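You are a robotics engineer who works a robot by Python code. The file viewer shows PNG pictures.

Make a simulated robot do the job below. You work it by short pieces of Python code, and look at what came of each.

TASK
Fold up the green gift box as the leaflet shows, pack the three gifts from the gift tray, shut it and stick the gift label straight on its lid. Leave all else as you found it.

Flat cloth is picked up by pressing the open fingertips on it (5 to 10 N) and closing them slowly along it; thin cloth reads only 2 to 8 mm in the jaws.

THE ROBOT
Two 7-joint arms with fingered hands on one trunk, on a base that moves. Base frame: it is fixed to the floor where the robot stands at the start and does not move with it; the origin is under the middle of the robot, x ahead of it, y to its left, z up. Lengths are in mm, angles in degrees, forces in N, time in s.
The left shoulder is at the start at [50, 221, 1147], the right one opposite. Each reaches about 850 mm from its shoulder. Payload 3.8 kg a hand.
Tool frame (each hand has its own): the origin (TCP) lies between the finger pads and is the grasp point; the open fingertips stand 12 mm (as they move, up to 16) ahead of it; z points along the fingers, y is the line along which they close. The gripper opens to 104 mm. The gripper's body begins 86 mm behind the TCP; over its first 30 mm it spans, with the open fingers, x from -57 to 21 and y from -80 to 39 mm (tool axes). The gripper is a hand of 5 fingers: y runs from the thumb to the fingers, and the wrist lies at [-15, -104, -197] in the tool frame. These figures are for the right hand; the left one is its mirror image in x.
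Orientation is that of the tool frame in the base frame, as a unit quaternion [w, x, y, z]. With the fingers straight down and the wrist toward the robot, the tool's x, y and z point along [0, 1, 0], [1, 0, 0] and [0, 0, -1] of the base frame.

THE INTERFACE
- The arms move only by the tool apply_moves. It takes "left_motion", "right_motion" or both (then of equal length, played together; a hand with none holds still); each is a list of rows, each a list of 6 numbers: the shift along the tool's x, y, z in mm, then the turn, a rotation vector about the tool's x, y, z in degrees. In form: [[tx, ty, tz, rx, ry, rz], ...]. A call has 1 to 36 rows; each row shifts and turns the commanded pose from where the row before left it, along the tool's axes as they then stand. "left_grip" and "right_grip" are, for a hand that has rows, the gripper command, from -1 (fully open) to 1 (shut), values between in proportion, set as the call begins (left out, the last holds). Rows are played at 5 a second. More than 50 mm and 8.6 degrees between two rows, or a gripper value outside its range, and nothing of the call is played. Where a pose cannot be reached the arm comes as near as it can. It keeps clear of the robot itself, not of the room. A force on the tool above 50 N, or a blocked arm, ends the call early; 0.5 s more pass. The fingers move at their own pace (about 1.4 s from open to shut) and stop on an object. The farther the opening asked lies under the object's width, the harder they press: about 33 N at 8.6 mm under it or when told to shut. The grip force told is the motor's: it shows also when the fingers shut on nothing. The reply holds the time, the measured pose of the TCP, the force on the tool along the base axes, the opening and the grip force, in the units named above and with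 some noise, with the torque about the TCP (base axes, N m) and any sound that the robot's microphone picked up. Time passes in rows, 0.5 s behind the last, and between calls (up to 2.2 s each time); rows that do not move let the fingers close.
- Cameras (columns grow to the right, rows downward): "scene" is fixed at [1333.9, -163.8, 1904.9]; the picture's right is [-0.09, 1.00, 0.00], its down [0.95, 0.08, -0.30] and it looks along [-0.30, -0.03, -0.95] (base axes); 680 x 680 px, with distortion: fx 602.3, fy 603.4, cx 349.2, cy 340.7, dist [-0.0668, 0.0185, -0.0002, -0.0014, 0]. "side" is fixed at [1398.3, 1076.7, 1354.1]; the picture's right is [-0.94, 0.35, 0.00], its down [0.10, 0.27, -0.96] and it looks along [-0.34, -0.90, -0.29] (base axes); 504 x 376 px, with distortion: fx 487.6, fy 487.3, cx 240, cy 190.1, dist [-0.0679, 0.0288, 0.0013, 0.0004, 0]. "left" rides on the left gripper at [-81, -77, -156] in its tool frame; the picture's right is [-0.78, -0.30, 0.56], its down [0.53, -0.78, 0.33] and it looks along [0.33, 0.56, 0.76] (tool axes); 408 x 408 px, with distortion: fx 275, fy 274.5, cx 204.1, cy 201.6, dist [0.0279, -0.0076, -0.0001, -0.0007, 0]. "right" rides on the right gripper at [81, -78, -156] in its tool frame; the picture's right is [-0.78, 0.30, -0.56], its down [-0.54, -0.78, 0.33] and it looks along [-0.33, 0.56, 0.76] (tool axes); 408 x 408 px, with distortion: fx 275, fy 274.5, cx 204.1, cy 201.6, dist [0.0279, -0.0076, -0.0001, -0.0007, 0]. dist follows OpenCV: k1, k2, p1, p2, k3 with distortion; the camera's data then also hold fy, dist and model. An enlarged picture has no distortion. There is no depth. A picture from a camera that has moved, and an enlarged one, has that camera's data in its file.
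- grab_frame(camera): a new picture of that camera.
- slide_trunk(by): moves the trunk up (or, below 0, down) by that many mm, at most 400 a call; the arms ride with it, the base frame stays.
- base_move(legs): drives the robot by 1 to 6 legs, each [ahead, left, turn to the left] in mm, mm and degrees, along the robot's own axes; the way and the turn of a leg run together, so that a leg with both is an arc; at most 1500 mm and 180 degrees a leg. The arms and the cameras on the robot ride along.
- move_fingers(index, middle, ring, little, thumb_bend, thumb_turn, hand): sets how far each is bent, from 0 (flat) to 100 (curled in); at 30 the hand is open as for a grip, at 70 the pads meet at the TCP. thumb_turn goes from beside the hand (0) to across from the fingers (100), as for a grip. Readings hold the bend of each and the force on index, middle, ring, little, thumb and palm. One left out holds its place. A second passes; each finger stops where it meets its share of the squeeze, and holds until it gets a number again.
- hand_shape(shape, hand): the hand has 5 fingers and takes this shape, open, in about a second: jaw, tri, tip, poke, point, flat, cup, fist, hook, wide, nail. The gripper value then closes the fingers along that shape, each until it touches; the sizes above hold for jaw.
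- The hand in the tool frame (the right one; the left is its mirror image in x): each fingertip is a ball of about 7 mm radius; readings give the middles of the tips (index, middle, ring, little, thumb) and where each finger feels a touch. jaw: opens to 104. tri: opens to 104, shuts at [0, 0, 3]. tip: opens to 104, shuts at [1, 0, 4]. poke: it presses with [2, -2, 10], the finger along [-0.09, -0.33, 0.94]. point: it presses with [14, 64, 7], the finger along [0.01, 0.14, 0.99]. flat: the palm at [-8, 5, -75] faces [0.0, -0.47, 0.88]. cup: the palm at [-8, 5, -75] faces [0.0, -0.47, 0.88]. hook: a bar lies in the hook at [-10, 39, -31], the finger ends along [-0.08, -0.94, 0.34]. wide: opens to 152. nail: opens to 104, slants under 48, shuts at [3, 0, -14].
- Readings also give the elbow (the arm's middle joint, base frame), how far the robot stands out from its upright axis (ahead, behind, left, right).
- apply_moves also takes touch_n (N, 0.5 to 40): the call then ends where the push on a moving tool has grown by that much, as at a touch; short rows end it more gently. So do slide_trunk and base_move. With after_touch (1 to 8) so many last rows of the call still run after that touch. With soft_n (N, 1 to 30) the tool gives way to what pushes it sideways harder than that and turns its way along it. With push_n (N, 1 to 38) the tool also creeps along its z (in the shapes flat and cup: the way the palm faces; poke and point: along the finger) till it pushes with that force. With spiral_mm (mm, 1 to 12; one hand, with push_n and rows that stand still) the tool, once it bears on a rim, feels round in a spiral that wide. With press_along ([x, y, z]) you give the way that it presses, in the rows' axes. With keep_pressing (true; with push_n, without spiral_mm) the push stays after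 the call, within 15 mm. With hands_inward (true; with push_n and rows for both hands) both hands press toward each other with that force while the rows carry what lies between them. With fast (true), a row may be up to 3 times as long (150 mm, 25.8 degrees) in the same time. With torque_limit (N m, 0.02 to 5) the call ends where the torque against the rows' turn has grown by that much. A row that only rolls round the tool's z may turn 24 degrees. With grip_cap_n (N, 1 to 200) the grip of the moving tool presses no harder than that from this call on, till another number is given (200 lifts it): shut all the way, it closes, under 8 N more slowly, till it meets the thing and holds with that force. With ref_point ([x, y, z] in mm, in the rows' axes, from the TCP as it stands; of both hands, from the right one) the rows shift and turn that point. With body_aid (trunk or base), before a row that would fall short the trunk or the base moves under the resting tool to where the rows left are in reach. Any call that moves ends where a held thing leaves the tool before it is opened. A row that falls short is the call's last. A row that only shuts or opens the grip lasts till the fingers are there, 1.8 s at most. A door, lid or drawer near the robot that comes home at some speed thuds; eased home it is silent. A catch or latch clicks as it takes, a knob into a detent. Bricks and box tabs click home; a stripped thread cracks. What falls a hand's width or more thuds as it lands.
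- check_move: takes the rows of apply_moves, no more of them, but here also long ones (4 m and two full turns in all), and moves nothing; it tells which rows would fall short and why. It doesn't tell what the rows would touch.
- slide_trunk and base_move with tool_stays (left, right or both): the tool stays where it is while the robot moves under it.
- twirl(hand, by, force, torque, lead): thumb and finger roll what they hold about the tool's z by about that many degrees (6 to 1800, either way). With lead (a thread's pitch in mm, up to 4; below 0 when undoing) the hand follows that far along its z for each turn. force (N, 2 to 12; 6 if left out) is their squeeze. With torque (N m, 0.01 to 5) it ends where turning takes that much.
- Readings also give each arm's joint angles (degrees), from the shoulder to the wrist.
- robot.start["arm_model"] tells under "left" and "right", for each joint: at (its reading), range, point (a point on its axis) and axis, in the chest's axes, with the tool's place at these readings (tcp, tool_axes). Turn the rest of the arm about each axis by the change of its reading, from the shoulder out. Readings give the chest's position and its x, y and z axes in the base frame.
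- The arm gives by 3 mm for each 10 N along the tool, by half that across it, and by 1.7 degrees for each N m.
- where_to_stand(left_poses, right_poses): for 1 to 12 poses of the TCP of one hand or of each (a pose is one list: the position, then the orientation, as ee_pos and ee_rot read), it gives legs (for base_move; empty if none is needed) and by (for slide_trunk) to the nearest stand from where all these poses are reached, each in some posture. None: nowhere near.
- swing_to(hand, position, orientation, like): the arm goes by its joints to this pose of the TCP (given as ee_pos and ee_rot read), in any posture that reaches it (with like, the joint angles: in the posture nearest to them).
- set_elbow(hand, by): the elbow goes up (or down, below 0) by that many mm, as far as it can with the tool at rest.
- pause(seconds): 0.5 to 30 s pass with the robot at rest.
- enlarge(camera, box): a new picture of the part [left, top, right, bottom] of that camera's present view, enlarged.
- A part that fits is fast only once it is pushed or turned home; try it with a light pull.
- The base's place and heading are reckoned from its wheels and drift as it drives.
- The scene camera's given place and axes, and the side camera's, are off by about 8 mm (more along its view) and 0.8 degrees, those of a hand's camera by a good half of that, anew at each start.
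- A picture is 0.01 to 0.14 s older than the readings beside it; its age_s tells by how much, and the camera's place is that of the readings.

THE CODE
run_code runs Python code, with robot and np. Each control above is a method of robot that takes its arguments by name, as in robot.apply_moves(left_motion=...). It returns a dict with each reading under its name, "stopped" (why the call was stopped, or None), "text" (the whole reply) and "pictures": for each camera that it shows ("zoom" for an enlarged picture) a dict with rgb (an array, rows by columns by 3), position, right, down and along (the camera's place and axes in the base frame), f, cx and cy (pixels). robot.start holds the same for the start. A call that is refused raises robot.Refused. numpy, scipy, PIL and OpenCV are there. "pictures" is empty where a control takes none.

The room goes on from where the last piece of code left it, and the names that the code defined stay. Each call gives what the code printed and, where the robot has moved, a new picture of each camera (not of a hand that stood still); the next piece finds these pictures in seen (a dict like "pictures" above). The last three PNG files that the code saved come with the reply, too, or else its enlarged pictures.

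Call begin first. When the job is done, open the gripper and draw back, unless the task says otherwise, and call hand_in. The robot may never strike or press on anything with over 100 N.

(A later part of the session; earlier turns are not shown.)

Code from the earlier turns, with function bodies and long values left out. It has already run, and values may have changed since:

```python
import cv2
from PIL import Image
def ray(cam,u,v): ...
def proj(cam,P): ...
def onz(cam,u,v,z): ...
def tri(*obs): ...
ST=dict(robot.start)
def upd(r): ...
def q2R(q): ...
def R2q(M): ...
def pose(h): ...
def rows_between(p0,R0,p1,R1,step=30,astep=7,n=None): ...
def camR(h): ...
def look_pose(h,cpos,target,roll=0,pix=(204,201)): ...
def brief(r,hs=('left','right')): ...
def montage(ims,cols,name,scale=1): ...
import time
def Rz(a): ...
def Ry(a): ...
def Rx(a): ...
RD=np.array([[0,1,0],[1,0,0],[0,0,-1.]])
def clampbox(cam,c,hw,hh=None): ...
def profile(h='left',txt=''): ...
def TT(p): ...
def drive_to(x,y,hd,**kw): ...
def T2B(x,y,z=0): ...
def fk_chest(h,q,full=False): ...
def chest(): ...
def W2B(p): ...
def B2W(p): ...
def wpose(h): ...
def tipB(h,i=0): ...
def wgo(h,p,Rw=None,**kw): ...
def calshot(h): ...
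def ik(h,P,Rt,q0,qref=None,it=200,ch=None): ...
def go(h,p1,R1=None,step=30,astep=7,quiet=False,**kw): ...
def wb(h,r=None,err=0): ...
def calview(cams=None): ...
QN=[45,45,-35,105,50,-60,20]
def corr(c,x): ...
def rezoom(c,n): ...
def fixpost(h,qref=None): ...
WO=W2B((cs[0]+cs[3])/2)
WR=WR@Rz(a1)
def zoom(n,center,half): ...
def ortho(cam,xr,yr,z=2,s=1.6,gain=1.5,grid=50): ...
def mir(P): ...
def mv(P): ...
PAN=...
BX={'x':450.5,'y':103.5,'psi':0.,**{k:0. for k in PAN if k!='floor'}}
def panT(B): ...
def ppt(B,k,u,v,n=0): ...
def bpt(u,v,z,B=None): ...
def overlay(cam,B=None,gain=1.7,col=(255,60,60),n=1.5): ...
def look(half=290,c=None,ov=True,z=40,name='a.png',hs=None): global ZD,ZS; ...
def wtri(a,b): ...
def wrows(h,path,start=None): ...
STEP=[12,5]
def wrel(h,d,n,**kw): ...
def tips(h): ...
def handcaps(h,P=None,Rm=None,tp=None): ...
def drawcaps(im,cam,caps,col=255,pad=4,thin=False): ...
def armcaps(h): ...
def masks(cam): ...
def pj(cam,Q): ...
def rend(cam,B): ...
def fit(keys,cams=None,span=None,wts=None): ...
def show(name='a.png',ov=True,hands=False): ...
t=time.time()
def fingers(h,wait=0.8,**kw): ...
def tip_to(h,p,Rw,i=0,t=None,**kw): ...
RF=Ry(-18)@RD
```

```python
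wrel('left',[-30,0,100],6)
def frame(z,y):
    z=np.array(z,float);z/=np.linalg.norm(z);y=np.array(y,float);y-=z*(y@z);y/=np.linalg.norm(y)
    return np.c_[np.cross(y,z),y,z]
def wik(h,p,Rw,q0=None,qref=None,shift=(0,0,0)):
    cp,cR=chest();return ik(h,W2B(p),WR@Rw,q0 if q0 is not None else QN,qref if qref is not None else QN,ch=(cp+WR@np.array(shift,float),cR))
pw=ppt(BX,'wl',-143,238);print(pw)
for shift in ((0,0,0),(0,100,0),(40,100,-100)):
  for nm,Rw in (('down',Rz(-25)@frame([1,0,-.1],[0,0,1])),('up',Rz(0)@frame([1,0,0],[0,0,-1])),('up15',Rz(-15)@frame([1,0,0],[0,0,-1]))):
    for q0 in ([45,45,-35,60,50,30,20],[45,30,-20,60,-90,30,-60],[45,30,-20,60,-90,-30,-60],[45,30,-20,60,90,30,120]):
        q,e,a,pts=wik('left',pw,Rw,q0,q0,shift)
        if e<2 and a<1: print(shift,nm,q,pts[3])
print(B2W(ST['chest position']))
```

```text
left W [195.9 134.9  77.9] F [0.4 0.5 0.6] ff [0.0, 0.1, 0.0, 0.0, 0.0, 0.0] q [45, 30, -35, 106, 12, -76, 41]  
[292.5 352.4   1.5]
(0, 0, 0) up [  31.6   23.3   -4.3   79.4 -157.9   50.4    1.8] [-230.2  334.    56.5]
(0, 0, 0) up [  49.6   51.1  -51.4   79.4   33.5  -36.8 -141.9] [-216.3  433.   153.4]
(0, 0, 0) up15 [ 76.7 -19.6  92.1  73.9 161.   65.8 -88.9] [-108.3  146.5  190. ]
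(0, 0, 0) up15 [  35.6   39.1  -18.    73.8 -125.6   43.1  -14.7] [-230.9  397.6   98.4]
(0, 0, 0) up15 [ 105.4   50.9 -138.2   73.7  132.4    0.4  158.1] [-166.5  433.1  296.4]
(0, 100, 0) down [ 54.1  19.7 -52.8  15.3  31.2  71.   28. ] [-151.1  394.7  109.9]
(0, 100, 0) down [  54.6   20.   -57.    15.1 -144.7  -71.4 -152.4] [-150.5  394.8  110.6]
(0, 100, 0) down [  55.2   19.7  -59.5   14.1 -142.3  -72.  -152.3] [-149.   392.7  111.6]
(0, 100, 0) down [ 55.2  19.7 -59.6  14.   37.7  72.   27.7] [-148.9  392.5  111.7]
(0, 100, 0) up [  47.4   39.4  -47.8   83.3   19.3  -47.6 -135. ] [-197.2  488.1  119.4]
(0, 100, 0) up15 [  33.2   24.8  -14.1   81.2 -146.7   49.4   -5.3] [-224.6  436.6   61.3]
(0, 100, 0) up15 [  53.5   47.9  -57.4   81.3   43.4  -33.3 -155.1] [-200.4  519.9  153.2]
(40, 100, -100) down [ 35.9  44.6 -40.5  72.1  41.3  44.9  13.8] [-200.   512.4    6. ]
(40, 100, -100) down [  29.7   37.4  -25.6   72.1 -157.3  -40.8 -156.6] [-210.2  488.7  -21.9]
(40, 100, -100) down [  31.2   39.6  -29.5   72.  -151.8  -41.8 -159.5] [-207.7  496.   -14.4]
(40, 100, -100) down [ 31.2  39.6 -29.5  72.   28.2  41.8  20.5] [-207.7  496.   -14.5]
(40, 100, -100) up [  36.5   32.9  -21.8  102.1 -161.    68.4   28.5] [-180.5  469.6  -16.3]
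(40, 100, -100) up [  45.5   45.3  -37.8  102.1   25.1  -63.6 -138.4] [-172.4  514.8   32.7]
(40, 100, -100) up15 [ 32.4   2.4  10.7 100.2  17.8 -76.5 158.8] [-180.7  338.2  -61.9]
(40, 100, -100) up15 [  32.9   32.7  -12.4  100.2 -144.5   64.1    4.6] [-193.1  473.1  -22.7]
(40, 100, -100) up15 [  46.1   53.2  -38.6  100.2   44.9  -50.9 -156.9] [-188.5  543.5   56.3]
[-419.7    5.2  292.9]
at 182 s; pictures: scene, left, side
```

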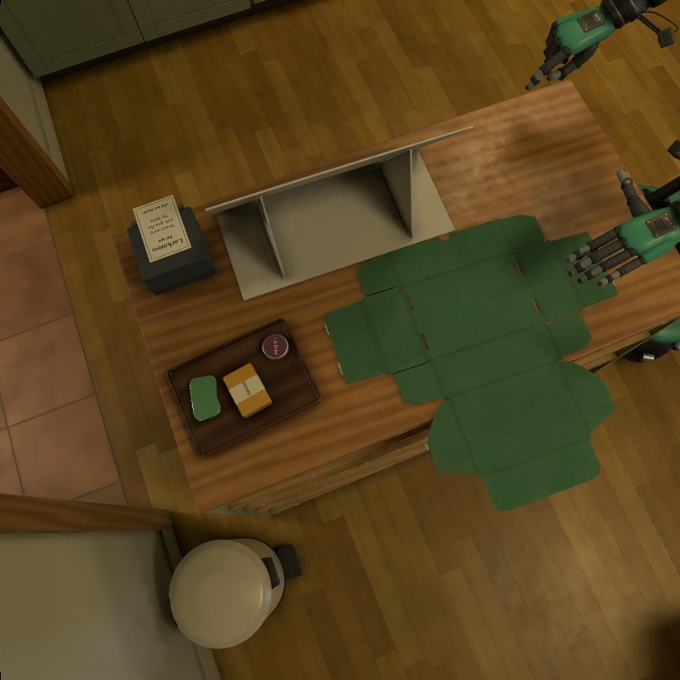

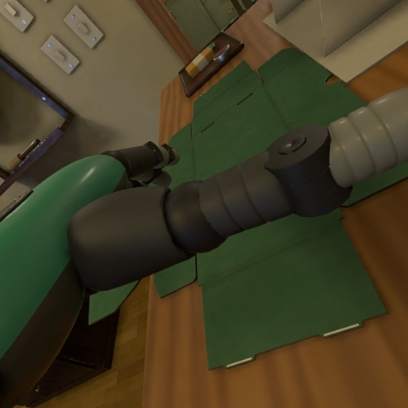

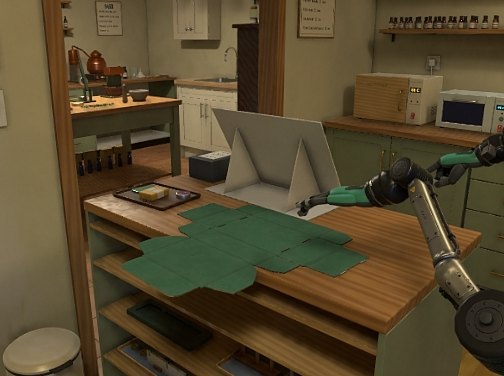

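```python
def wswing(h,p,Rw,q0,qref=None):
    q,e,a,pts=wik(h,p,Rw,q0,qref if qref is not None else q0)
    assert e<2 and a<1.5,(q,e,a)
    r=upd(robot.swing_to(hand=h,position=[float(x) for x in W2B(p)],orientation=R2q(WR@Rw),like=[float(x) for x in q]));wb(h,r);return r
upd(robot.hand_shape(shape='tri',hand='left'))
wgo('left',[150,380,170],Ry(-40)@RD)
RU=Rz(-4)@frame([1,0,0],[0,0,-1])
wswing('left',[190,400,130],RU,[49,51,-51,79,33,-37,-142])
print(ST['left_fingertips'],ST['left_bend'])
pw=ppt(BX,'wl',-151,240)
wgo('left',pw-RU@[0,0,60],RU)
look(200,c=pw);show(hands=True)
```

```text
left W [149.8 376.6 171.7] F [ 0.9 -0.2 -0.3] ff [0.2, 0.1, 0.0, 0.1, 0.1, 0.1] q [-4, 65, 17, 121, 31, -38, 39]  
left W [190.4 399.9 129.5] F [-0.6  0.8 -0.8] ff [0.0, 0.0, 0.1, 0.1, 0.0, 0.0] q [44, 84, -44, 109, 55, -38, -144]  
[[-8.2, 57.4, 3.2], [8.5, 59.3, 4.5], [24.8, -7.3, -55.1], [35.6, -8.7, -60.8], [-1.4, -59.5, 0.7]] [30.0, 30.0, 95.0, 96.0, 11.0, 97.0]
left W [224.6 356.6  -0.3] F [ 0.4 -0.7 -0.3] ff [0.1, 0.0, 0.0, 0.0, 0.1, 0.0] q [41, 65, -52, 96, 32, -33, -134]
at 191 s; pictures: scene, left, side, a.png
```

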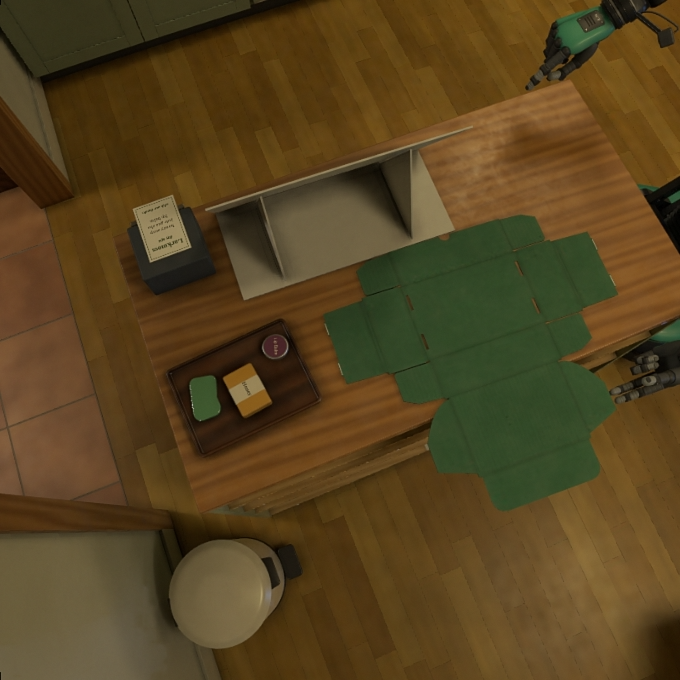

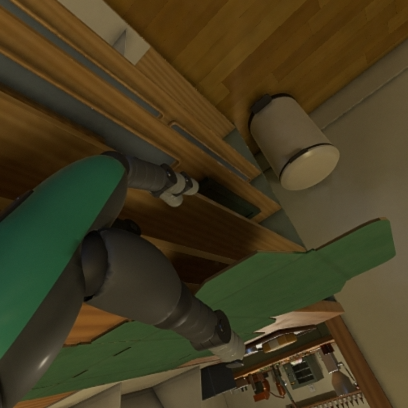

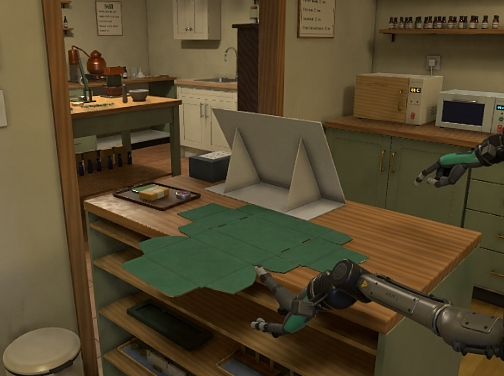

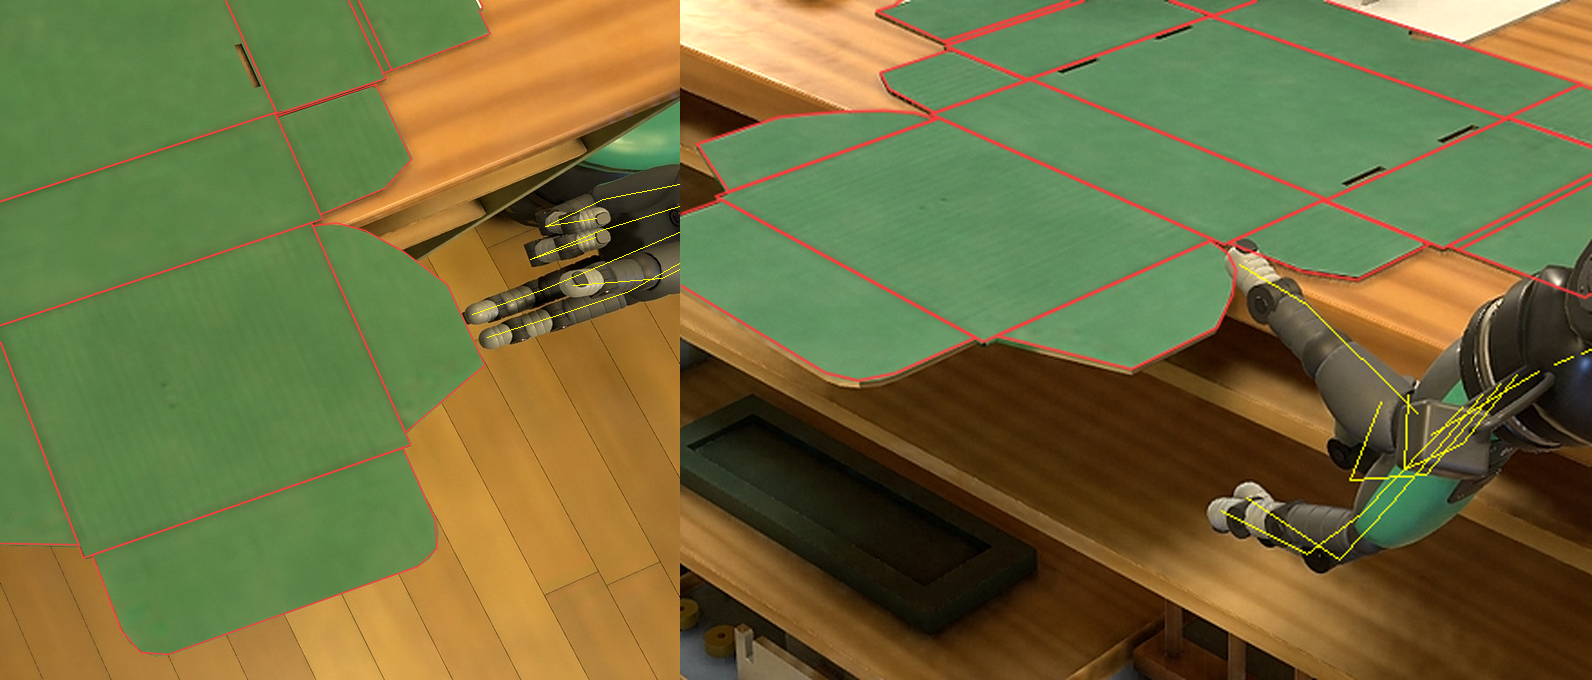

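```python
def grip(h,g,n=1,**kw):
    r=upd(robot.apply_moves(**{h+'_motion':[[0]*6]*n,h+'_grip':g},**kw));wb(h,r);print('   open',r[h+'_opening'],'force',r[h+'_finger_force']);return r
wgo('left',pw+[0,0,0.5],RU,step=10)
grip('left',0.6,grip_cap_n=12);print(tips('left'))
grip('left',1,grip_cap_n=12);grip('left',1,3);print(tips('left'))
def carry(h,x,y,psi,dz=0,step=10,astep=3,**kw):
    "move held box to pose"
    p,Rm=wpose(h);Rd=Rz(psi-BX['psi']);c=np.array([BX['x'],BX['y'],0])
    r=wgo(h,np.array([x,y,dz])+Rd@(p-c),Rd@Rm,step=step,astep=astep,**kw)
    BX.update(x=x,y=y,psi=psi);return r
carry('left',380,125,-2)
look(330);fit(['x','y','psi']);show()
```

```text
left W [284.1 357.7   4.5] F [-0.6 -0.6  0. ] ff [0.1, 0.1, 0.0, 0.0, 0.1, 0.0] q [51, 55, -55, 81, 40, -34, -146]  
left W [284.1 357.9   4.5] F [-0.9 -0.3 -0.1] ff [0.0, 0.1, 0.0, 0.1, 0.1, 0.0] q [51, 55, -55, 81, 40, -34, -146]  
   open 19.3 force 0.1
[[289.  366.6 -12.8]
 [286.1 348.3 -12.3]
 [227.6 336.6  12.1]
 [220.2 326.1  12.6]
 [288.6 358.   22.2]]
left W [284.1 358.1   4.4] F [-0.4  0.3  0. ] ff [5.2, 5.0, 0.1, 0.1, 9.7, 0.0] q [51, 55, -55, 81, 40, -34, -146]  
   open 1.1 force 11.8
left W [284.1 358.1   4.4] F [-0.2  1.   0.1] ff [5.7, 5.0, 0.1, 0.0, 10.3, 0.0] q [51, 55, -55, 81, 40, -34, -146]  
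   open 0.3 force 12.4
[[288.5 366.7  -2.5]
 [286.1 347.6  -2.2]
 [217.3 337.3   9.8]
 [211.2 325.9  11.6]
 [287.5 358.4  10.5]]
left W [238.4 374.9   4. ] F [ 0.6 -0.3  0.7] ff [5.7, 4.8, 0.0, 0.0, 10.1, 0.0] q [44, 64, -53, 92, 34, -34, -136]  
{'x': 387.0, 'y': 130.5, 'psi': -0.6}
at 199 s; pictures: scene, left, side, a.png
```

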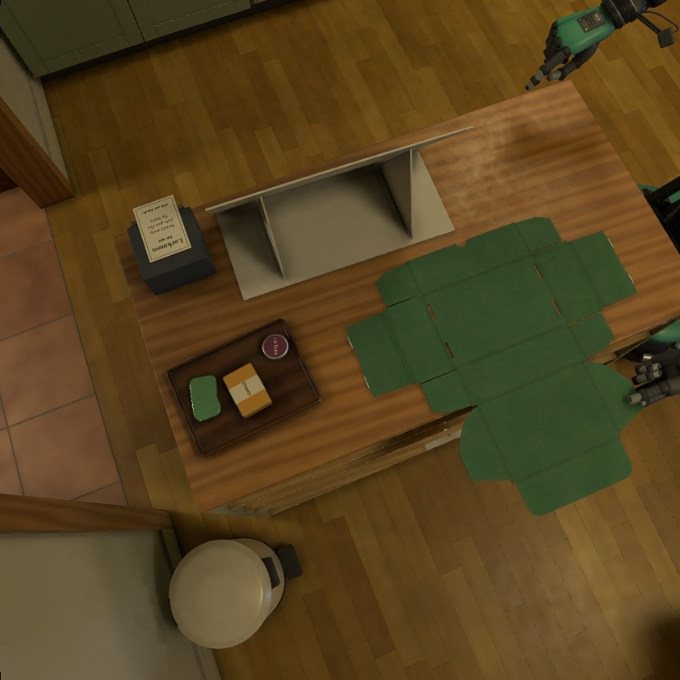

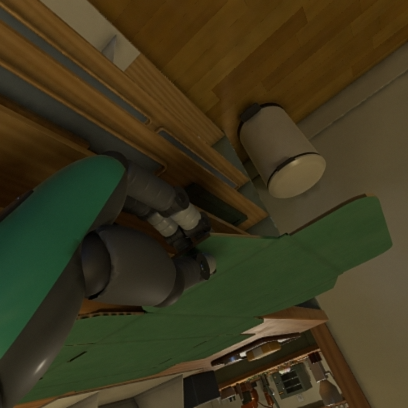

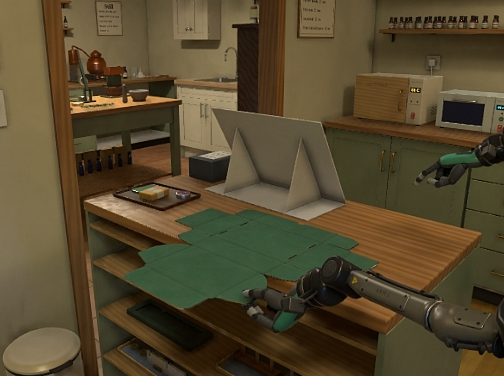

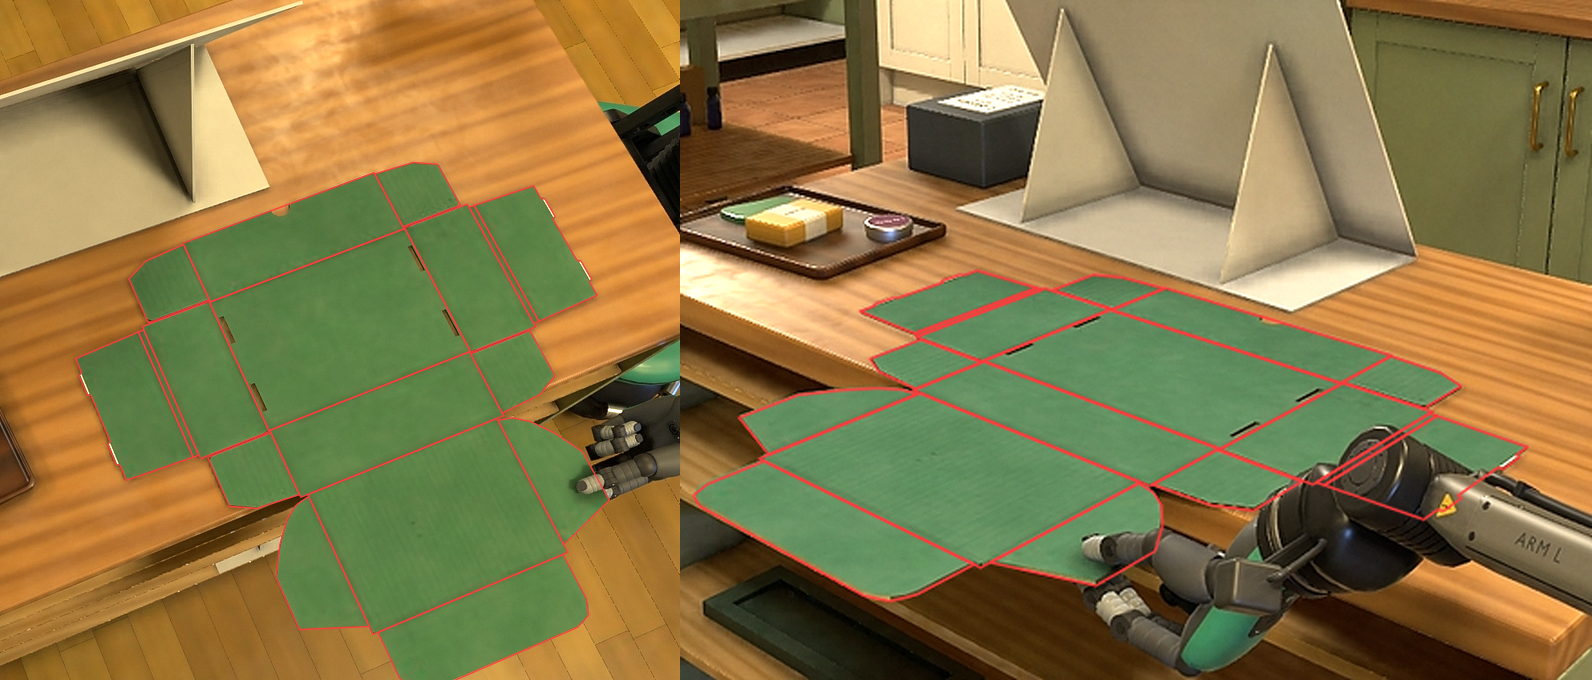

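```python
grip('left',1,2,grip_cap_n=16)
carry('left',280,132,-3)
look(330);fit(['x','y','psi'])
carry('left',180,135,-3)
look(330);fit(['x','y','psi']);show()
```

```text
left W [238.7 374.8   3.9] F [-0.3 -0.6  0.1] ff [7.8, 7.6, 0.0, 0.1, 14.8, 0.0] q [44, 64, -53, 92, 34, -34, -136]  
   open 0.3 force 15.9
left W [141.2 381.2   2.6] F [-0.1  1.1  0.5] ff [8.6, 6.3, 0.0, 0.0, 14.8, 0.0] q [29, 84, -50, 112, 20, -28, -114]  
{'x': 312.5, 'y': 152.5, 'psi': 5.2}
left W [ 42.1 386.8   3.7] F [-0.7 -0.7 -0.8] ff [8.7, 6.6, 0.1, 0.1, 14.8, 0.0] q [33, 104, -69, 125, -22, -16, -70]  
{'x': 216.5, 'y': 158.0, 'psi': 5.8}
at 205 s; pictures: scene, left, side, a.png
```

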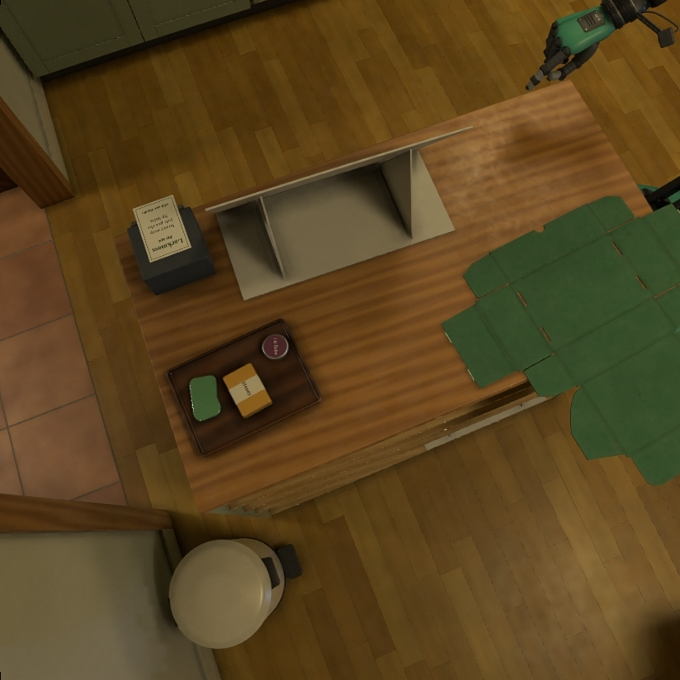

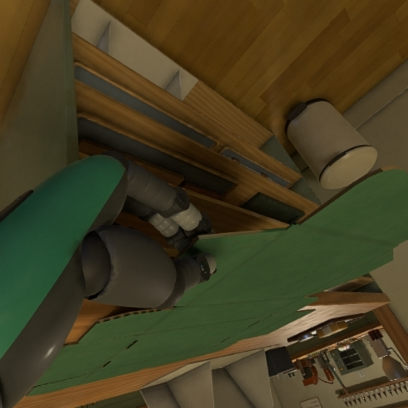

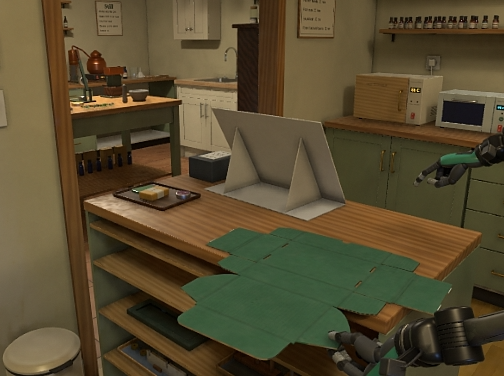

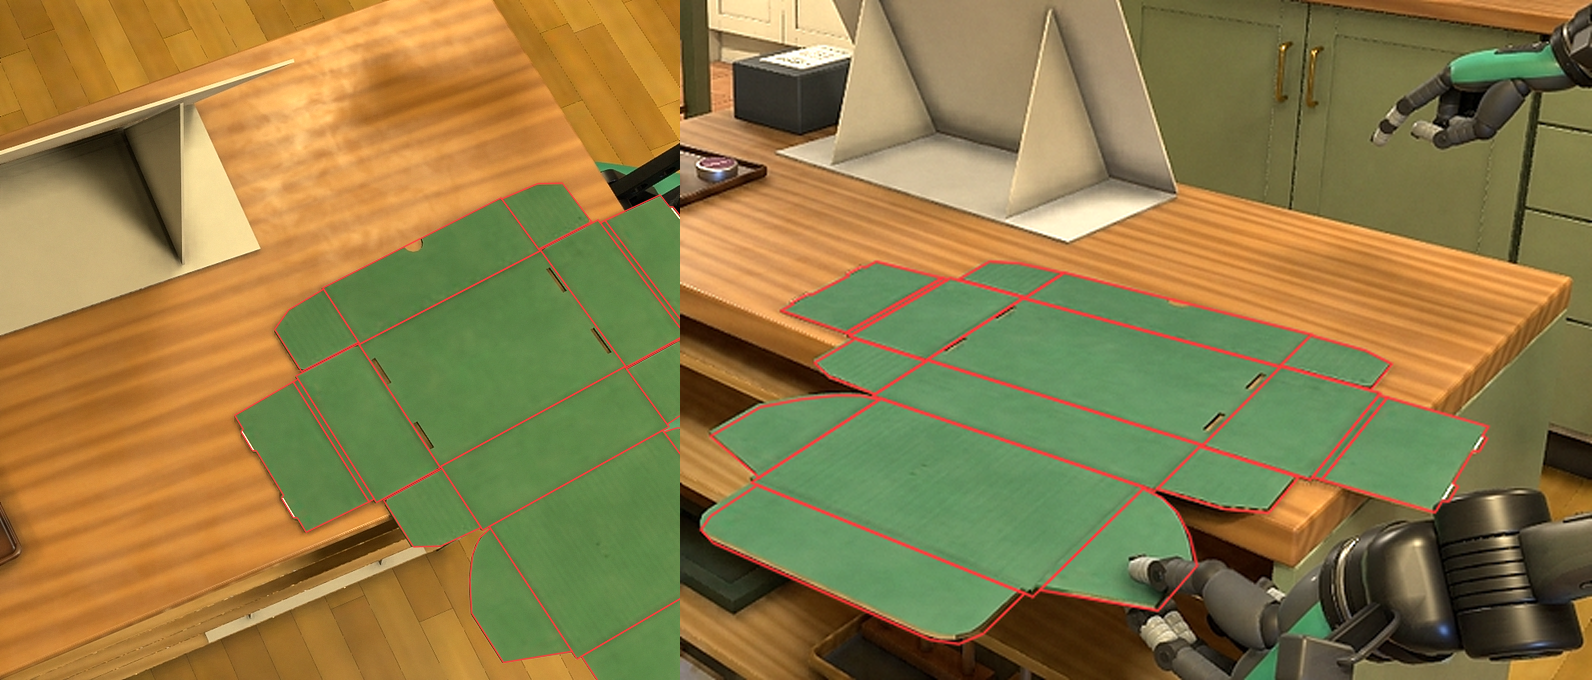

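```python
from matplotlib.path import Path as MPath
```

```text
Traceback (most recent call last):
  File "code30", line 2, in <module>
    from matplotlib.path import Path as MPath
ModuleNotFoundError: No module named 'matplotlib'
at 205 s; pictures: none, as the robot has not moved
```

```python
def polydist(poly,xy):
    P=np.array(poly,float);A=P;B_=np.roll(P,-1,0);E=B_-A
    D=xy[:,None,:]-A[None];t=np.clip((D*E).sum(-1)/(E*E).sum(-1),0,1)
    d=np.linalg.norm(D-t[...,None]*E,axis=-1).min(1)
    x,y=xy[:,0:1],xy[:,1:2]
    c=((A[:,1]>y)!=(B_[:,1]>y))&(x<(E[:,0])*(y-A[:,1])/np.where(E[:,1]==0,1e-9,E[:,1])+A[:,0])
    return np.where(c.sum(1)%2==1,0,d)
def cappts(caps):
    P=[];Rr=[];N=[]
    for a,b,r_,n in caps:
        k=max(2,int(np.linalg.norm(b-a)/6)+1)
        P+=list(np.linspace(a,b,k));Rr+=[r_]*k;N+=[n]*k
    return np.array(P),np.array(Rr),np.array(N)
def boxd(P,lo,hi): return np.linalg.norm(np.maximum(np.maximum(np.array(lo)-P,P-np.array(hi)),0),axis=1)
def clear(caps,B=None,other=None,lim=8):
    B=B or BX;P,Rr,N=cappts(caps);out={}
    def add(k,d):
        for n in set(N[d<lim]): out[(str(n),k)]=round(float(d[N==n].min()))
    for k,T in panT(B).items():
        L=(P-T[:3,3])@T[:3,:3];add(k,np.hypot(polydist(PAN[k][1],L[:,:2]),L[:,2])-Rr-1.5)
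    add('table',boxd(P,[0,-270,-900],[992,270,0])-Rr)
    add('stand',boxd(P,[380,-260,0],[800,-45,270])-Rr)
    if other is not None:
        P2,R2,N2=cappts(other);add('hand',(np.linalg.norm(P[:,None]-P2[None],axis=-1)-R2[None]).min(1)-Rr-10)
    return out
OTH={'left':'right','right':'left'}
FD=np.array([0,0.82,0.57]);FD/=np.linalg.norm(FD)
def HR(yaw,pitch,roll=0):
    "hand orientation: flat fingers point at yaw, pitch down (deg), palm down; roll about the finger"
    return Rz(yaw)@Ry(pitch)@Rx(roll)@Ry(-np.degrees(np.arctan2(FD[2],FD[1])))@RD
print(np.round(HR(0,0)@FD,2),np.round(HR(0,35)-RD,2))
upd(robot.hand_shape(shape='flat',hand='right'))
fingers('right',index=28,middle=28,ring=30,little=20,thumb_bend=40,thumb_turn=0);print(ST['right_fingertips'])
RH=HR(55,30,-4)
t=np.array(ST['right_fingertips'][1]);pt=bpt(-30,-12,10)
print((RH@(np.array(ST['right_fingertips'])-t).T).T)
for th in (0,90,125): print(th,clear(handcaps('right',pt-RH@t,RH),dict(BX,back=th),lim=20))
print(wik('right',pt-RH@t,RH))
```

```text
[ 1.  0. -0.] [[ 0. -0. -0.]
 [ 0.  0.  0.]
 [ 0. -0.  0.]]
[[6.2, 58.1, 3.4], [-10.7, 63.6, 4.4], [-27.5, 60.1, 0.2], [-50.5, 64.1, -24.2], [104.4, -14.1, -78.2]]
[[ -17.2    4.5   -0.5]
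 [   0.     0.     0. ]
 [  11.8  -12.2    4.9]
 [  30.9  -22.3   30.9]
 [-146.1   -5.6   68.8]]
0 {('f1d', 'floor'): 0, ('f2d', 'floor'): 4, ('f0d', 'floor'): -1, ('f1d', 'table'): 2, ('f2d', 'table'): 7, ('f0d', 'table'): 2}
90 {('f1d', 'floor'): 0, ('f2d', 'floor'): 4, ('f0d', 'floor'): -1, ('f1d', 'table'): 2, ('f2d', 'table'): 7, ('f0d', 'table'): 2}
125 {('f1d', 'floor'): 0, ('f2d', 'floor'): 4, ('f0d', 'floor'): -1, ('thd', 'wl'): 18, ('f1d', 'table'): 2, ('f2d', 'table'): 7, ('f0d', 'table'): 2}
(array([ 61.6,   8.4, -56.1,  77.4,  50.2, -62.8,  -7.6]), np.float64(0.05597017714968366), np.float64(0.008091299518278024), array([[-384.5, -148.8,  288.4],
       [-386.6, -217.8,  288.4],
       [-316.2, -232.8,  238.5],
       [-138.9, -243.7,  133.2],
       [ -54.5, -175. ,  140.8],
       [  81.7,   -7.6,  197. ],
       [ 103.7,   21.8,  156.1]]))
at 208 s; pictures: scene, right, left, side
```

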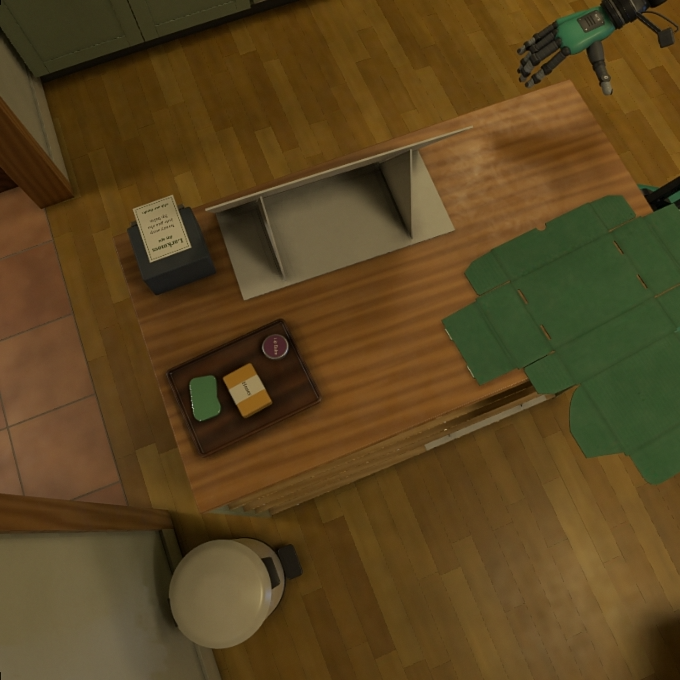

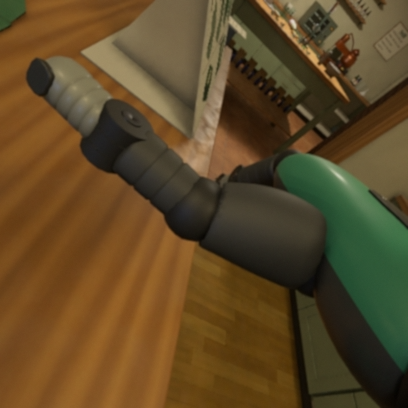

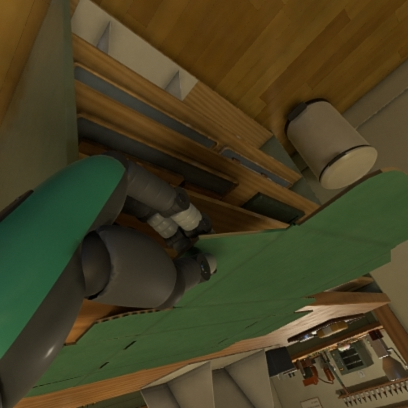

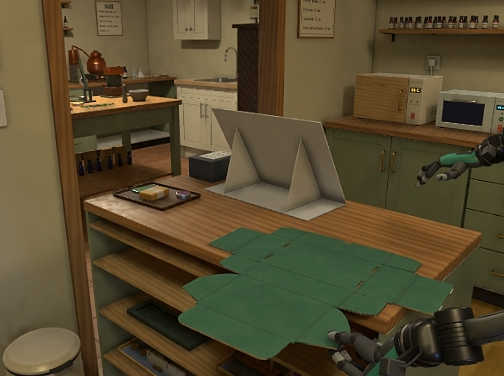

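```python
fingers('right',thumb_bend=100,thumb_turn=0);print(ST['right_fingertips'])
def press(h,n=8,travel=24,keep=True):
    r=wrel(h,[0,0,-travel],int(travel/2),touch_n=2)
    p,Rm=wpose(h)
    r=wrel(h,[0,0,0],5,push_n=n,press_along=[float(x) for x in Rm.T@[0,0,-1]],keep_pressing=keep)
    print(tips(h)[:3]);return r
tip_to('right',pt+[-20,-30,70],RH,1)
tip_to('right',pt+[0,0,12],RH,1)
press('right',8)
grip('left',-0.3)
p,Rm=wpose('left');wgo('left',p+[-40,60,0],Rm,step=15)
wgo('left',[60,520,100],Rm)
upd(robot.hand_shape(shape='point',hand='left'))
fingers('left',index=0);print(ST['left_fingertips']);wb('right')
look(330);fit(['x','y','psi']);show(hands=True)
```

```text
[[5.7, 59.0, 3.3], [-10.7, 63.6, 4.4], [-27.5, 60.1, 0.2], [-50.5, 64.1, -24.2], [39.4, 42.3, -50.3]]
right W [124.7  62.1  78.8] F [-0.3 -0.5  0.2] ff [0.0, 0.1, 0.0, 0.0, 0.0, 0.0] q [62, 12, -48, 89, 51, -75, -5]  
right W [145.4  96.4  20. ] F [0.1 0.3 0.2] ff [0.1, 0.1, 0.0, 0.0, 0.0, 0.0] q [60, 7, -52, 78, 48, -66, -9]  
right W [143.8  99.9   7.7] F [-0.7 -0.9  0.3] ff [0.0, 0.0, 0.0, 0.0, 0.0, 0.0] q [59, 6, -52, 77, 47, -64, -9] STOP stopped in row 8 (right hand): the force on the tool changed by as much as was asked; the commanded pose now lies on the row's line, as far along as the tool got 
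right W [144.2  99.7   7.4] F [-2.  -2.8  8.3] ff [0.0, 9.1, 0.0, 0.0, 0.0, 0.1] q [58, 7, -52, 78, 47, -63, -10]  
[[171.4 152.4  12. ]
 [187.  145.6  10.2]
 [199.7 134.7  15.4]]
left W [ 44.7 385.2   4.2] F [ 0.3 -0.4  0.4] ff [0.0, 0.0, 0.0, 0.0, 0.1, 0.0] q [33, 104, -68, 125, -23, -15, -70]  
   open 67.0 force 0.0
left W [  1.3 445.1   2.7] F [ 1.1  0.1 -0.6] ff [0.0, 0.0, 0.1, 0.0, 0.0, 0.1] q [68, 112, -103, 121, -58, -3, -44]  
left W [ 62.1 520.6  99.9] F [ 0.6  0.6 -0.2] ff [0.1, 0.0, 0.0, 0.0, 0.0, 0.0] q [72, 112, -86, 109, -54, 20, -41]  
[[-10.4, 80.6, -8.8], [10.2, -7.3, -57.6], [24.6, -9.9, -62.8], [36.2, -10.0, -66.3], [-17.5, 31.2, -25.6]]
right W [144.9  99.7   6.5] F [0.1 0.3 9.1] ff [0.0, 9.6, 0.1, 0.1, 0.1, 0.0] q [58, 7, -52, 78, 47, -63, -10]  
{'x': 211.5, 'y': 156.0, 'psi': 4.6}
at 227 s; pictures: scene, right, left, side, a.png
```

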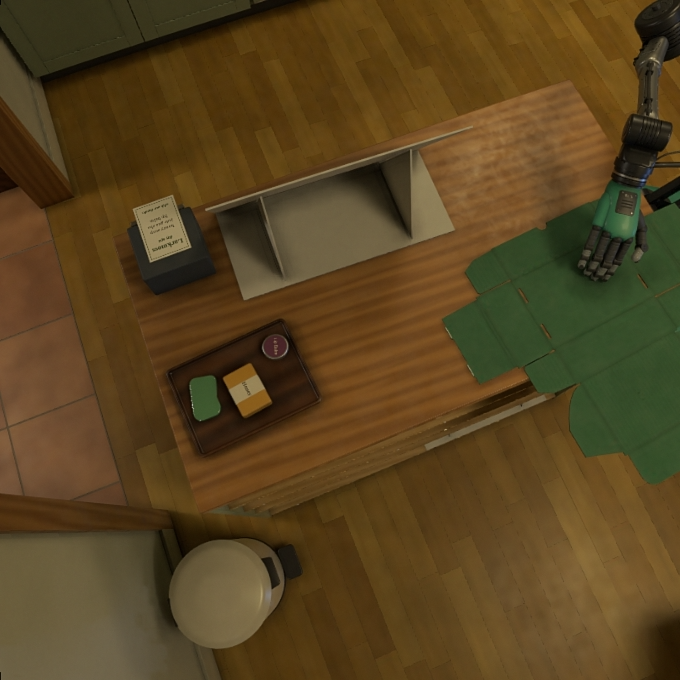

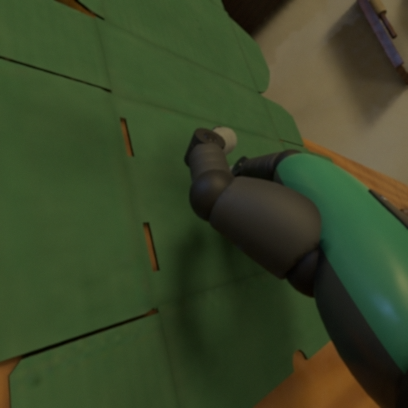

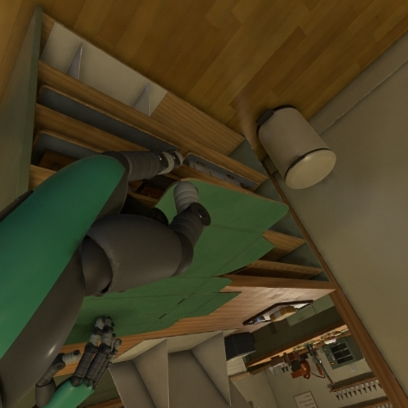

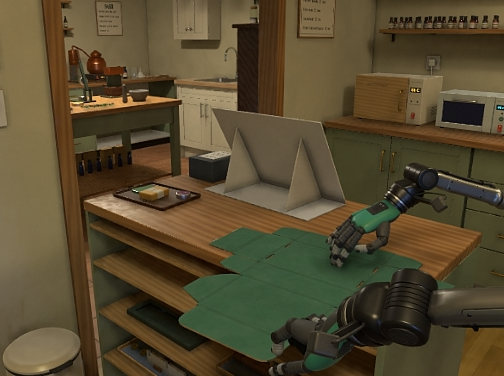

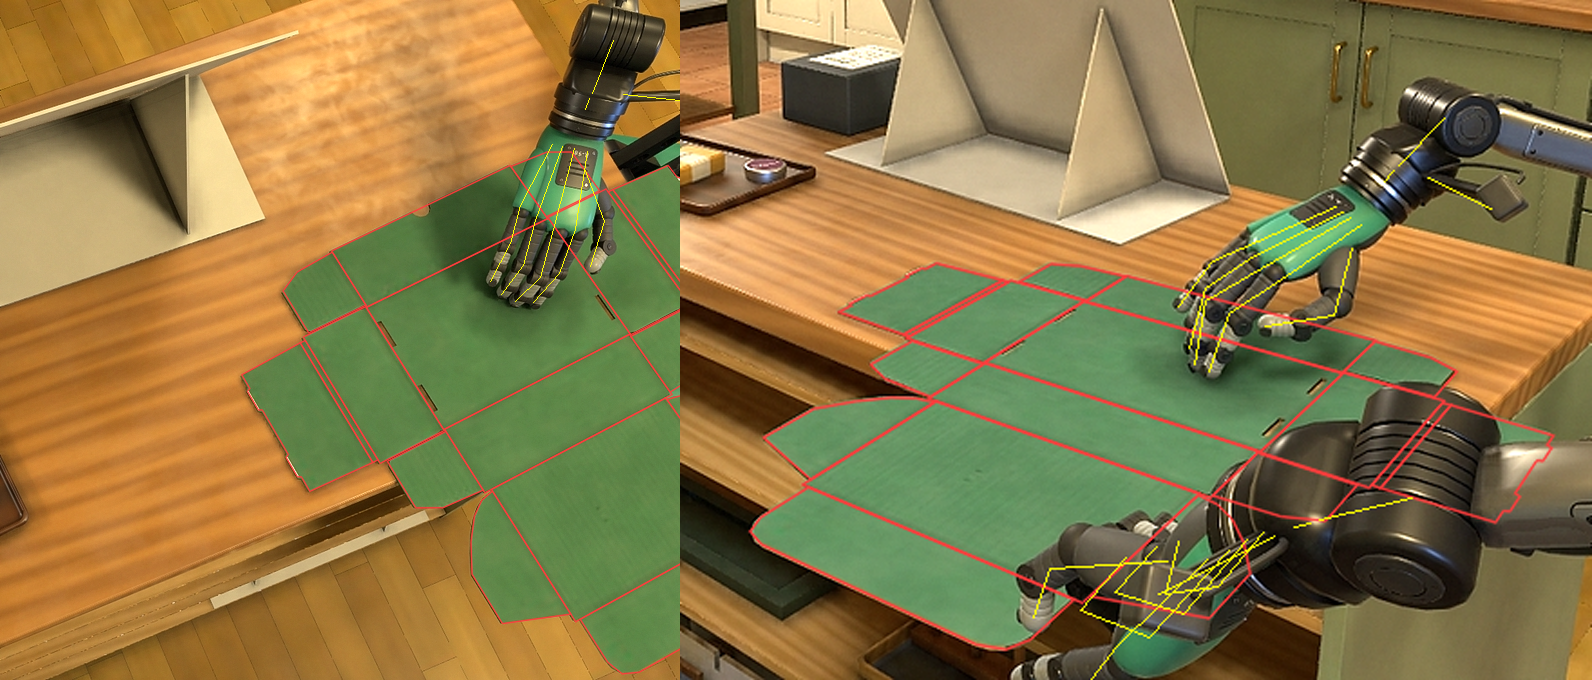

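```python
fingers('left',index=0,wait=1.0);print(ST['left_fingertips'],ST['left_bend'])
def arc(h,key,u,v,angs,orient,side=-1,off=8.5,i=0,B=None,t=None):
    "poses that put fingertip i on panel (key moves) at flat coords u,v; side -1 = outer face"
    B=B or BX;t=np.array(ST[h+'_fingertips'][i]) if t is None else np.array(t);out=[]
    hk,pk=key if isinstance(key,tuple) else (key,key)
    for a in angs:
        Bb=dict(B,**{hk:a});Rw=Rz(B['psi'])@orient(a)
        out.append((ppt(Bb,pk,u,v,side*off)-Rw@t,Rw,Bb))
    return out
def vet(h,path,q0=None,lim=8,skip=()):
    q=np.array(q0 if q0 is not None else ST[h+'_joint angles'],float);oc=handcaps(OTH[h])+armcaps(OTH[h])
    for k,(p,Rw,Bb) in enumerate(path):
        q,e,a,pts=wik(h,p,Rw,q,QN)
        caps=handcaps(h,p,Rw)+[(pts[5],pts[3],38,'fore')]
        c={'%s-%s'%kk:vv for kk,vv in clear(caps,Bb,oc,lim).items() if kk[0] not in skip}
        print(k,p,np.round(q).astype(int).tolist(),('IK! %.0f %.0f'%(e,a)) if e>2 or a>1 else '',c)
oB=lambda a:HR(np.interp(a,[0,60,130],[-32,-42,-62]),np.interp(a,[0,20,90,130],[-14,-14,0,15]))
PB=arc('left',('back','lid'),-70,200,[-8,0,15,30,50,70,90,110,125],oB)
vet('left',PB,q0=[30,50,-30,90,40,40,20])
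```

```text
[[-10.4, 80.6, -8.8], [10.2, -7.3, -57.6], [24.6, -9.9, -62.8], [36.2, -10.0, -66.3], [-17.5, 31.2, -25.6]] [12.0, 100.0, 100.0, 100.0, 99.0, 87.0]
0 [ 89.4 378.  -90.8] [8, 72, -41, 83, 41, 40, 23]  {'f2p-lid': -1, 'f3d-lid': -2, 'f3p-lid': -7, 'f0d-lid': -9, 'palm-lid': 6, 'f0p-lid': -1, 'f1p-lid': 3, 'f2p-wl': -10, 'f3d-wl': 2, 'f3p-wl': -5, 'f0d-wl': -3, 'palm-wl': -14, 'f0p-wl': -11, 'f1p-wl': -10, 'f3d-tuck': 4, 'f3p-tuck': -3}
1 [ 89.2 380.4 -73.4] [8, 75, -42, 86, 45, 40, 22]  {'f0p-lid': -3, 'f2p-lid': 8, 'f3p-lid': 6, 'f0d-lid': -9, 'f2p-wl': -1, 'f3p-wl': 6, 'f0d-wl': -5, 'palm-wl': -8, 'f0p-wl': -10, 'f1p-wl': -4, 'f3p-tuck': 7}
2 [ 90.8 379.8 -40.7] [14, 81, -48, 89, 46, 41, 25]  {'f0p-lid': -6, 'f0d-lid': -6, 'f0p-wl': -9, 'f0d-wl': -7}
3 [ 91.1 372.1  -7.9] [21, 87, -53, 94, 45, 38, 29]  {'f0p-lid': -1, 'f0d-lid': 0, 'f0p-wl': -2, 'f0d-wl': 0}
4 [ 91.7 351.   31. ] [28, 92, -54, 101, 37, 31, 40]  {'f0d-lid': 0}
5 [ 94.7 320.4  59.2] [27, 93, -46, 105, 17, 25, 60]  {'f0d-lid': 0}
6 [100.  284.3  73.8] [41, 88, -52, 106, -14, 25, 90]  {'f0d-lid': -1}
7 [104.8 249.3  77.5] [62, 82, -67, 105, -43, 31, 118]  {'f0d-lid': -1}
8 [109.5 225.   71.2] [75, 76, -77, 103, -53, 36, 127]  {'f0d-lid': -1}
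at 229 s; pictures: scene, side
```

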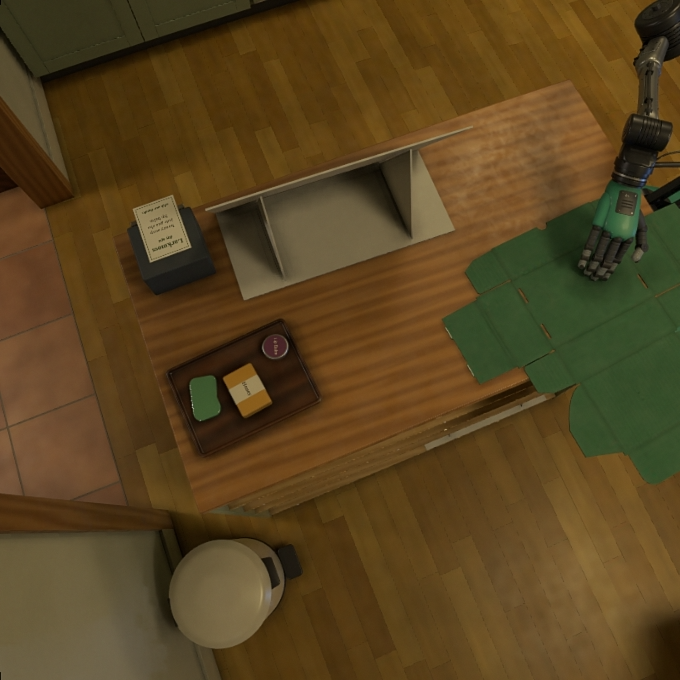

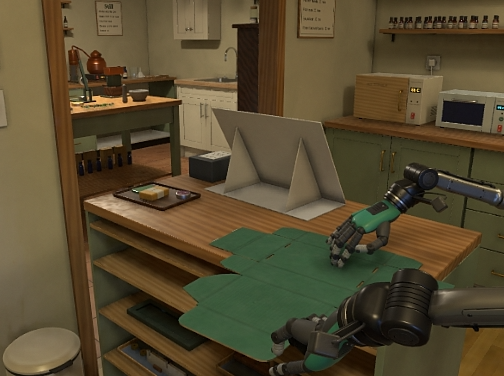

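```python
def onefinger(h):
    upd(robot.hand_shape(shape='flat',hand=h))
    fingers(h,index=0,middle=100,ring=100,little=100,wait=1.0)
    fingers(h,thumb_bend=98,thumb_turn=87,wait=1.2)
    print(ST[h+'_fingertips'],ST[h+'_bend'])
onefinger('left')
oB=lambda a:HR(np.interp(a,[0,60,130],[-28,-38,-58]),np.interp(a,[0,20,90,130],[-20,-18,-5,5]))
PB=arc('left',('back','lid'),-70,200,[0,15,30,50,70,90,110,125],oB)
vet('left',PB,q0=[30,50,-30,90,40,40,20])
```

```text
[[-11.3, 93.7, -21.1], [10.3, -21.3, -30.9], [23.5, -24.8, -33.7], [40.1, -19.3, -48.6], [-28.1, 34.3, -33.3]] [1.0, 87.0, 87.0, 90.0, 100.0, 76.0]
0 [ 96.4 374.7 -95.7] [2, 64, -32, 80, 40, 42, 19]  {'f0p-lid': 4, 'f0d-lid': -1, 'f0p-wl': 1, 'f0d-wl': 2}
1 [ 95.6 374.9 -62. ] [3, 72, -35, 86, 45, 41, 20]  {'f0p-lid': 8, 'f0d-lid': -1, 'f0p-wl': 6, 'f0d-wl': 6}
2 [ 94.6 367.4 -29.2] [12, 82, -46, 92, 52, 40, 19]  {'f0d-lid': 0}
3 [ 93.8 346.5   9.1] [23, 89, -54, 100, 52, 34, 23]  {'f0d-lid': 0}
4 [ 95.3 316.1  36.7] [28, 91, -52, 105, 40, 26, 36]  {'f0d-lid': 0}
5 [ 99.1 280.6  50.8] [35, 88, -52, 107, 14, 21, 61]  {'f0d-lid': -1}
6 [103.2 245.4  51.5] [56, 83, -69, 106, -16, 21, 89]  {'f0d-lid': -1}
7 [107.1 221.5  42.8] [70, 79, -82, 104, -27, 23, 100]  {'f0d-lid': -1}
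at 235 s; pictures: scene, left, side
```

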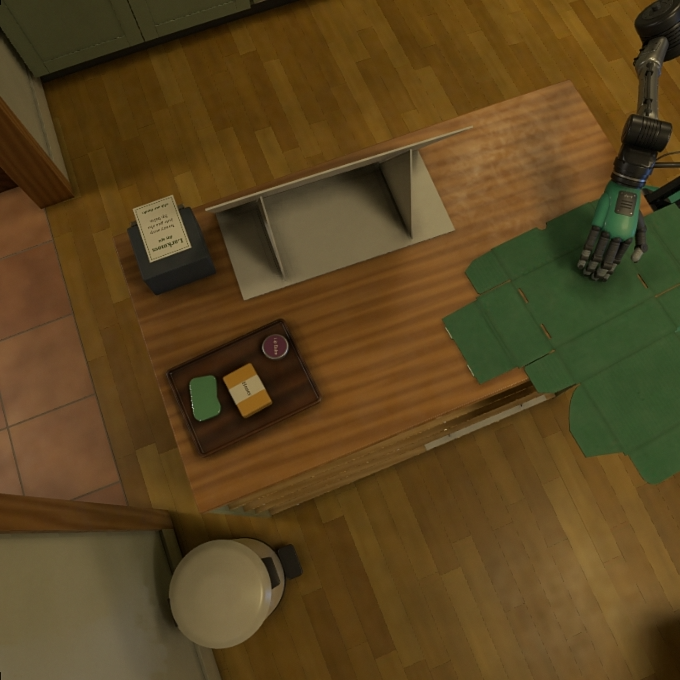

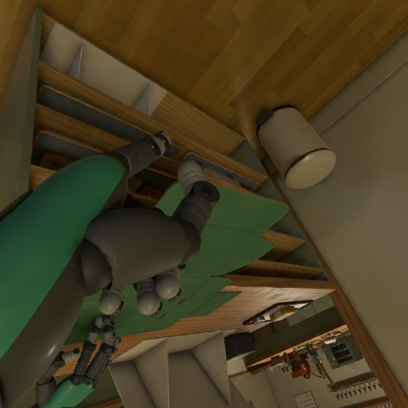

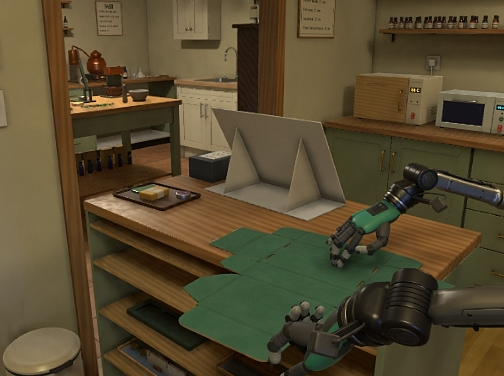

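```python
p,Rm=wpose('left');wgo('left',[50,620,160],Rm)
Ra=Rz(BX['psi'])@HR(-15,-5)
wswing('left',[20,600,110],Ra,[20,50,-20,100,30,0,20])
R0_=PB[0][1]
wgo('left',[-30,520,-60],R0_)
wgo('left',PB[0][0]+[-110,70,-35],R0_)
wgo('left',PB[0][0]+[0,0,-25],R0_,step=20)
print(tips('left')[0]);wb('right')
look(330);show(hands=True)
```

```text
left W [ 50.4 621.7 160.5] F [0.5 0.4 0.3] ff [0.0, 0.2, 0.0, 0.1, 0.0, 0.0] q [80, 111, -84, 89, -43, 41, -54]  
left W [ 20.2 602.5 110.1] F [ 0.3  0.8 -0.6] ff [0.0, 0.1, 0.0, 0.1, 0.1, 0.0] q [-54, 60, 61, 90, -32, 35, 103]  
left W [-31.6 518.8 -60.3] F [-0.5 -0.3  0.1] ff [0.0, 0.0, 0.1, 0.0, 0.1, 0.0] q [-25, 38, 34, 75, -27, 61, 68]  
left W [ -12.4  442.4 -128.6] F [-0.4  0.5 -0.1] ff [0.0, 0.1, 0.0, 0.1, 0.1, 0.0] q [-19, 30, 24, 74, -30, 58, 59]  
left W [  96.1  375.8 -123.6] F [-0.3  0.5  0.1] ff [0.1, 0.0, 0.1, 0.0, 0.0, 0.0] q [-4, 29, 11, 73, -35, 45, 60]  
[123.1 351.7 -28. ]
right W [144.8  97.5   5.1] F [0.3 1.6 5.8] ff [3.7, 2.2, 0.0, 0.0, 0.1, 0.1] q [58, 7, -52, 78, 47, -63, -10]
at 248 s; pictures: scene, left, side, a.png
```

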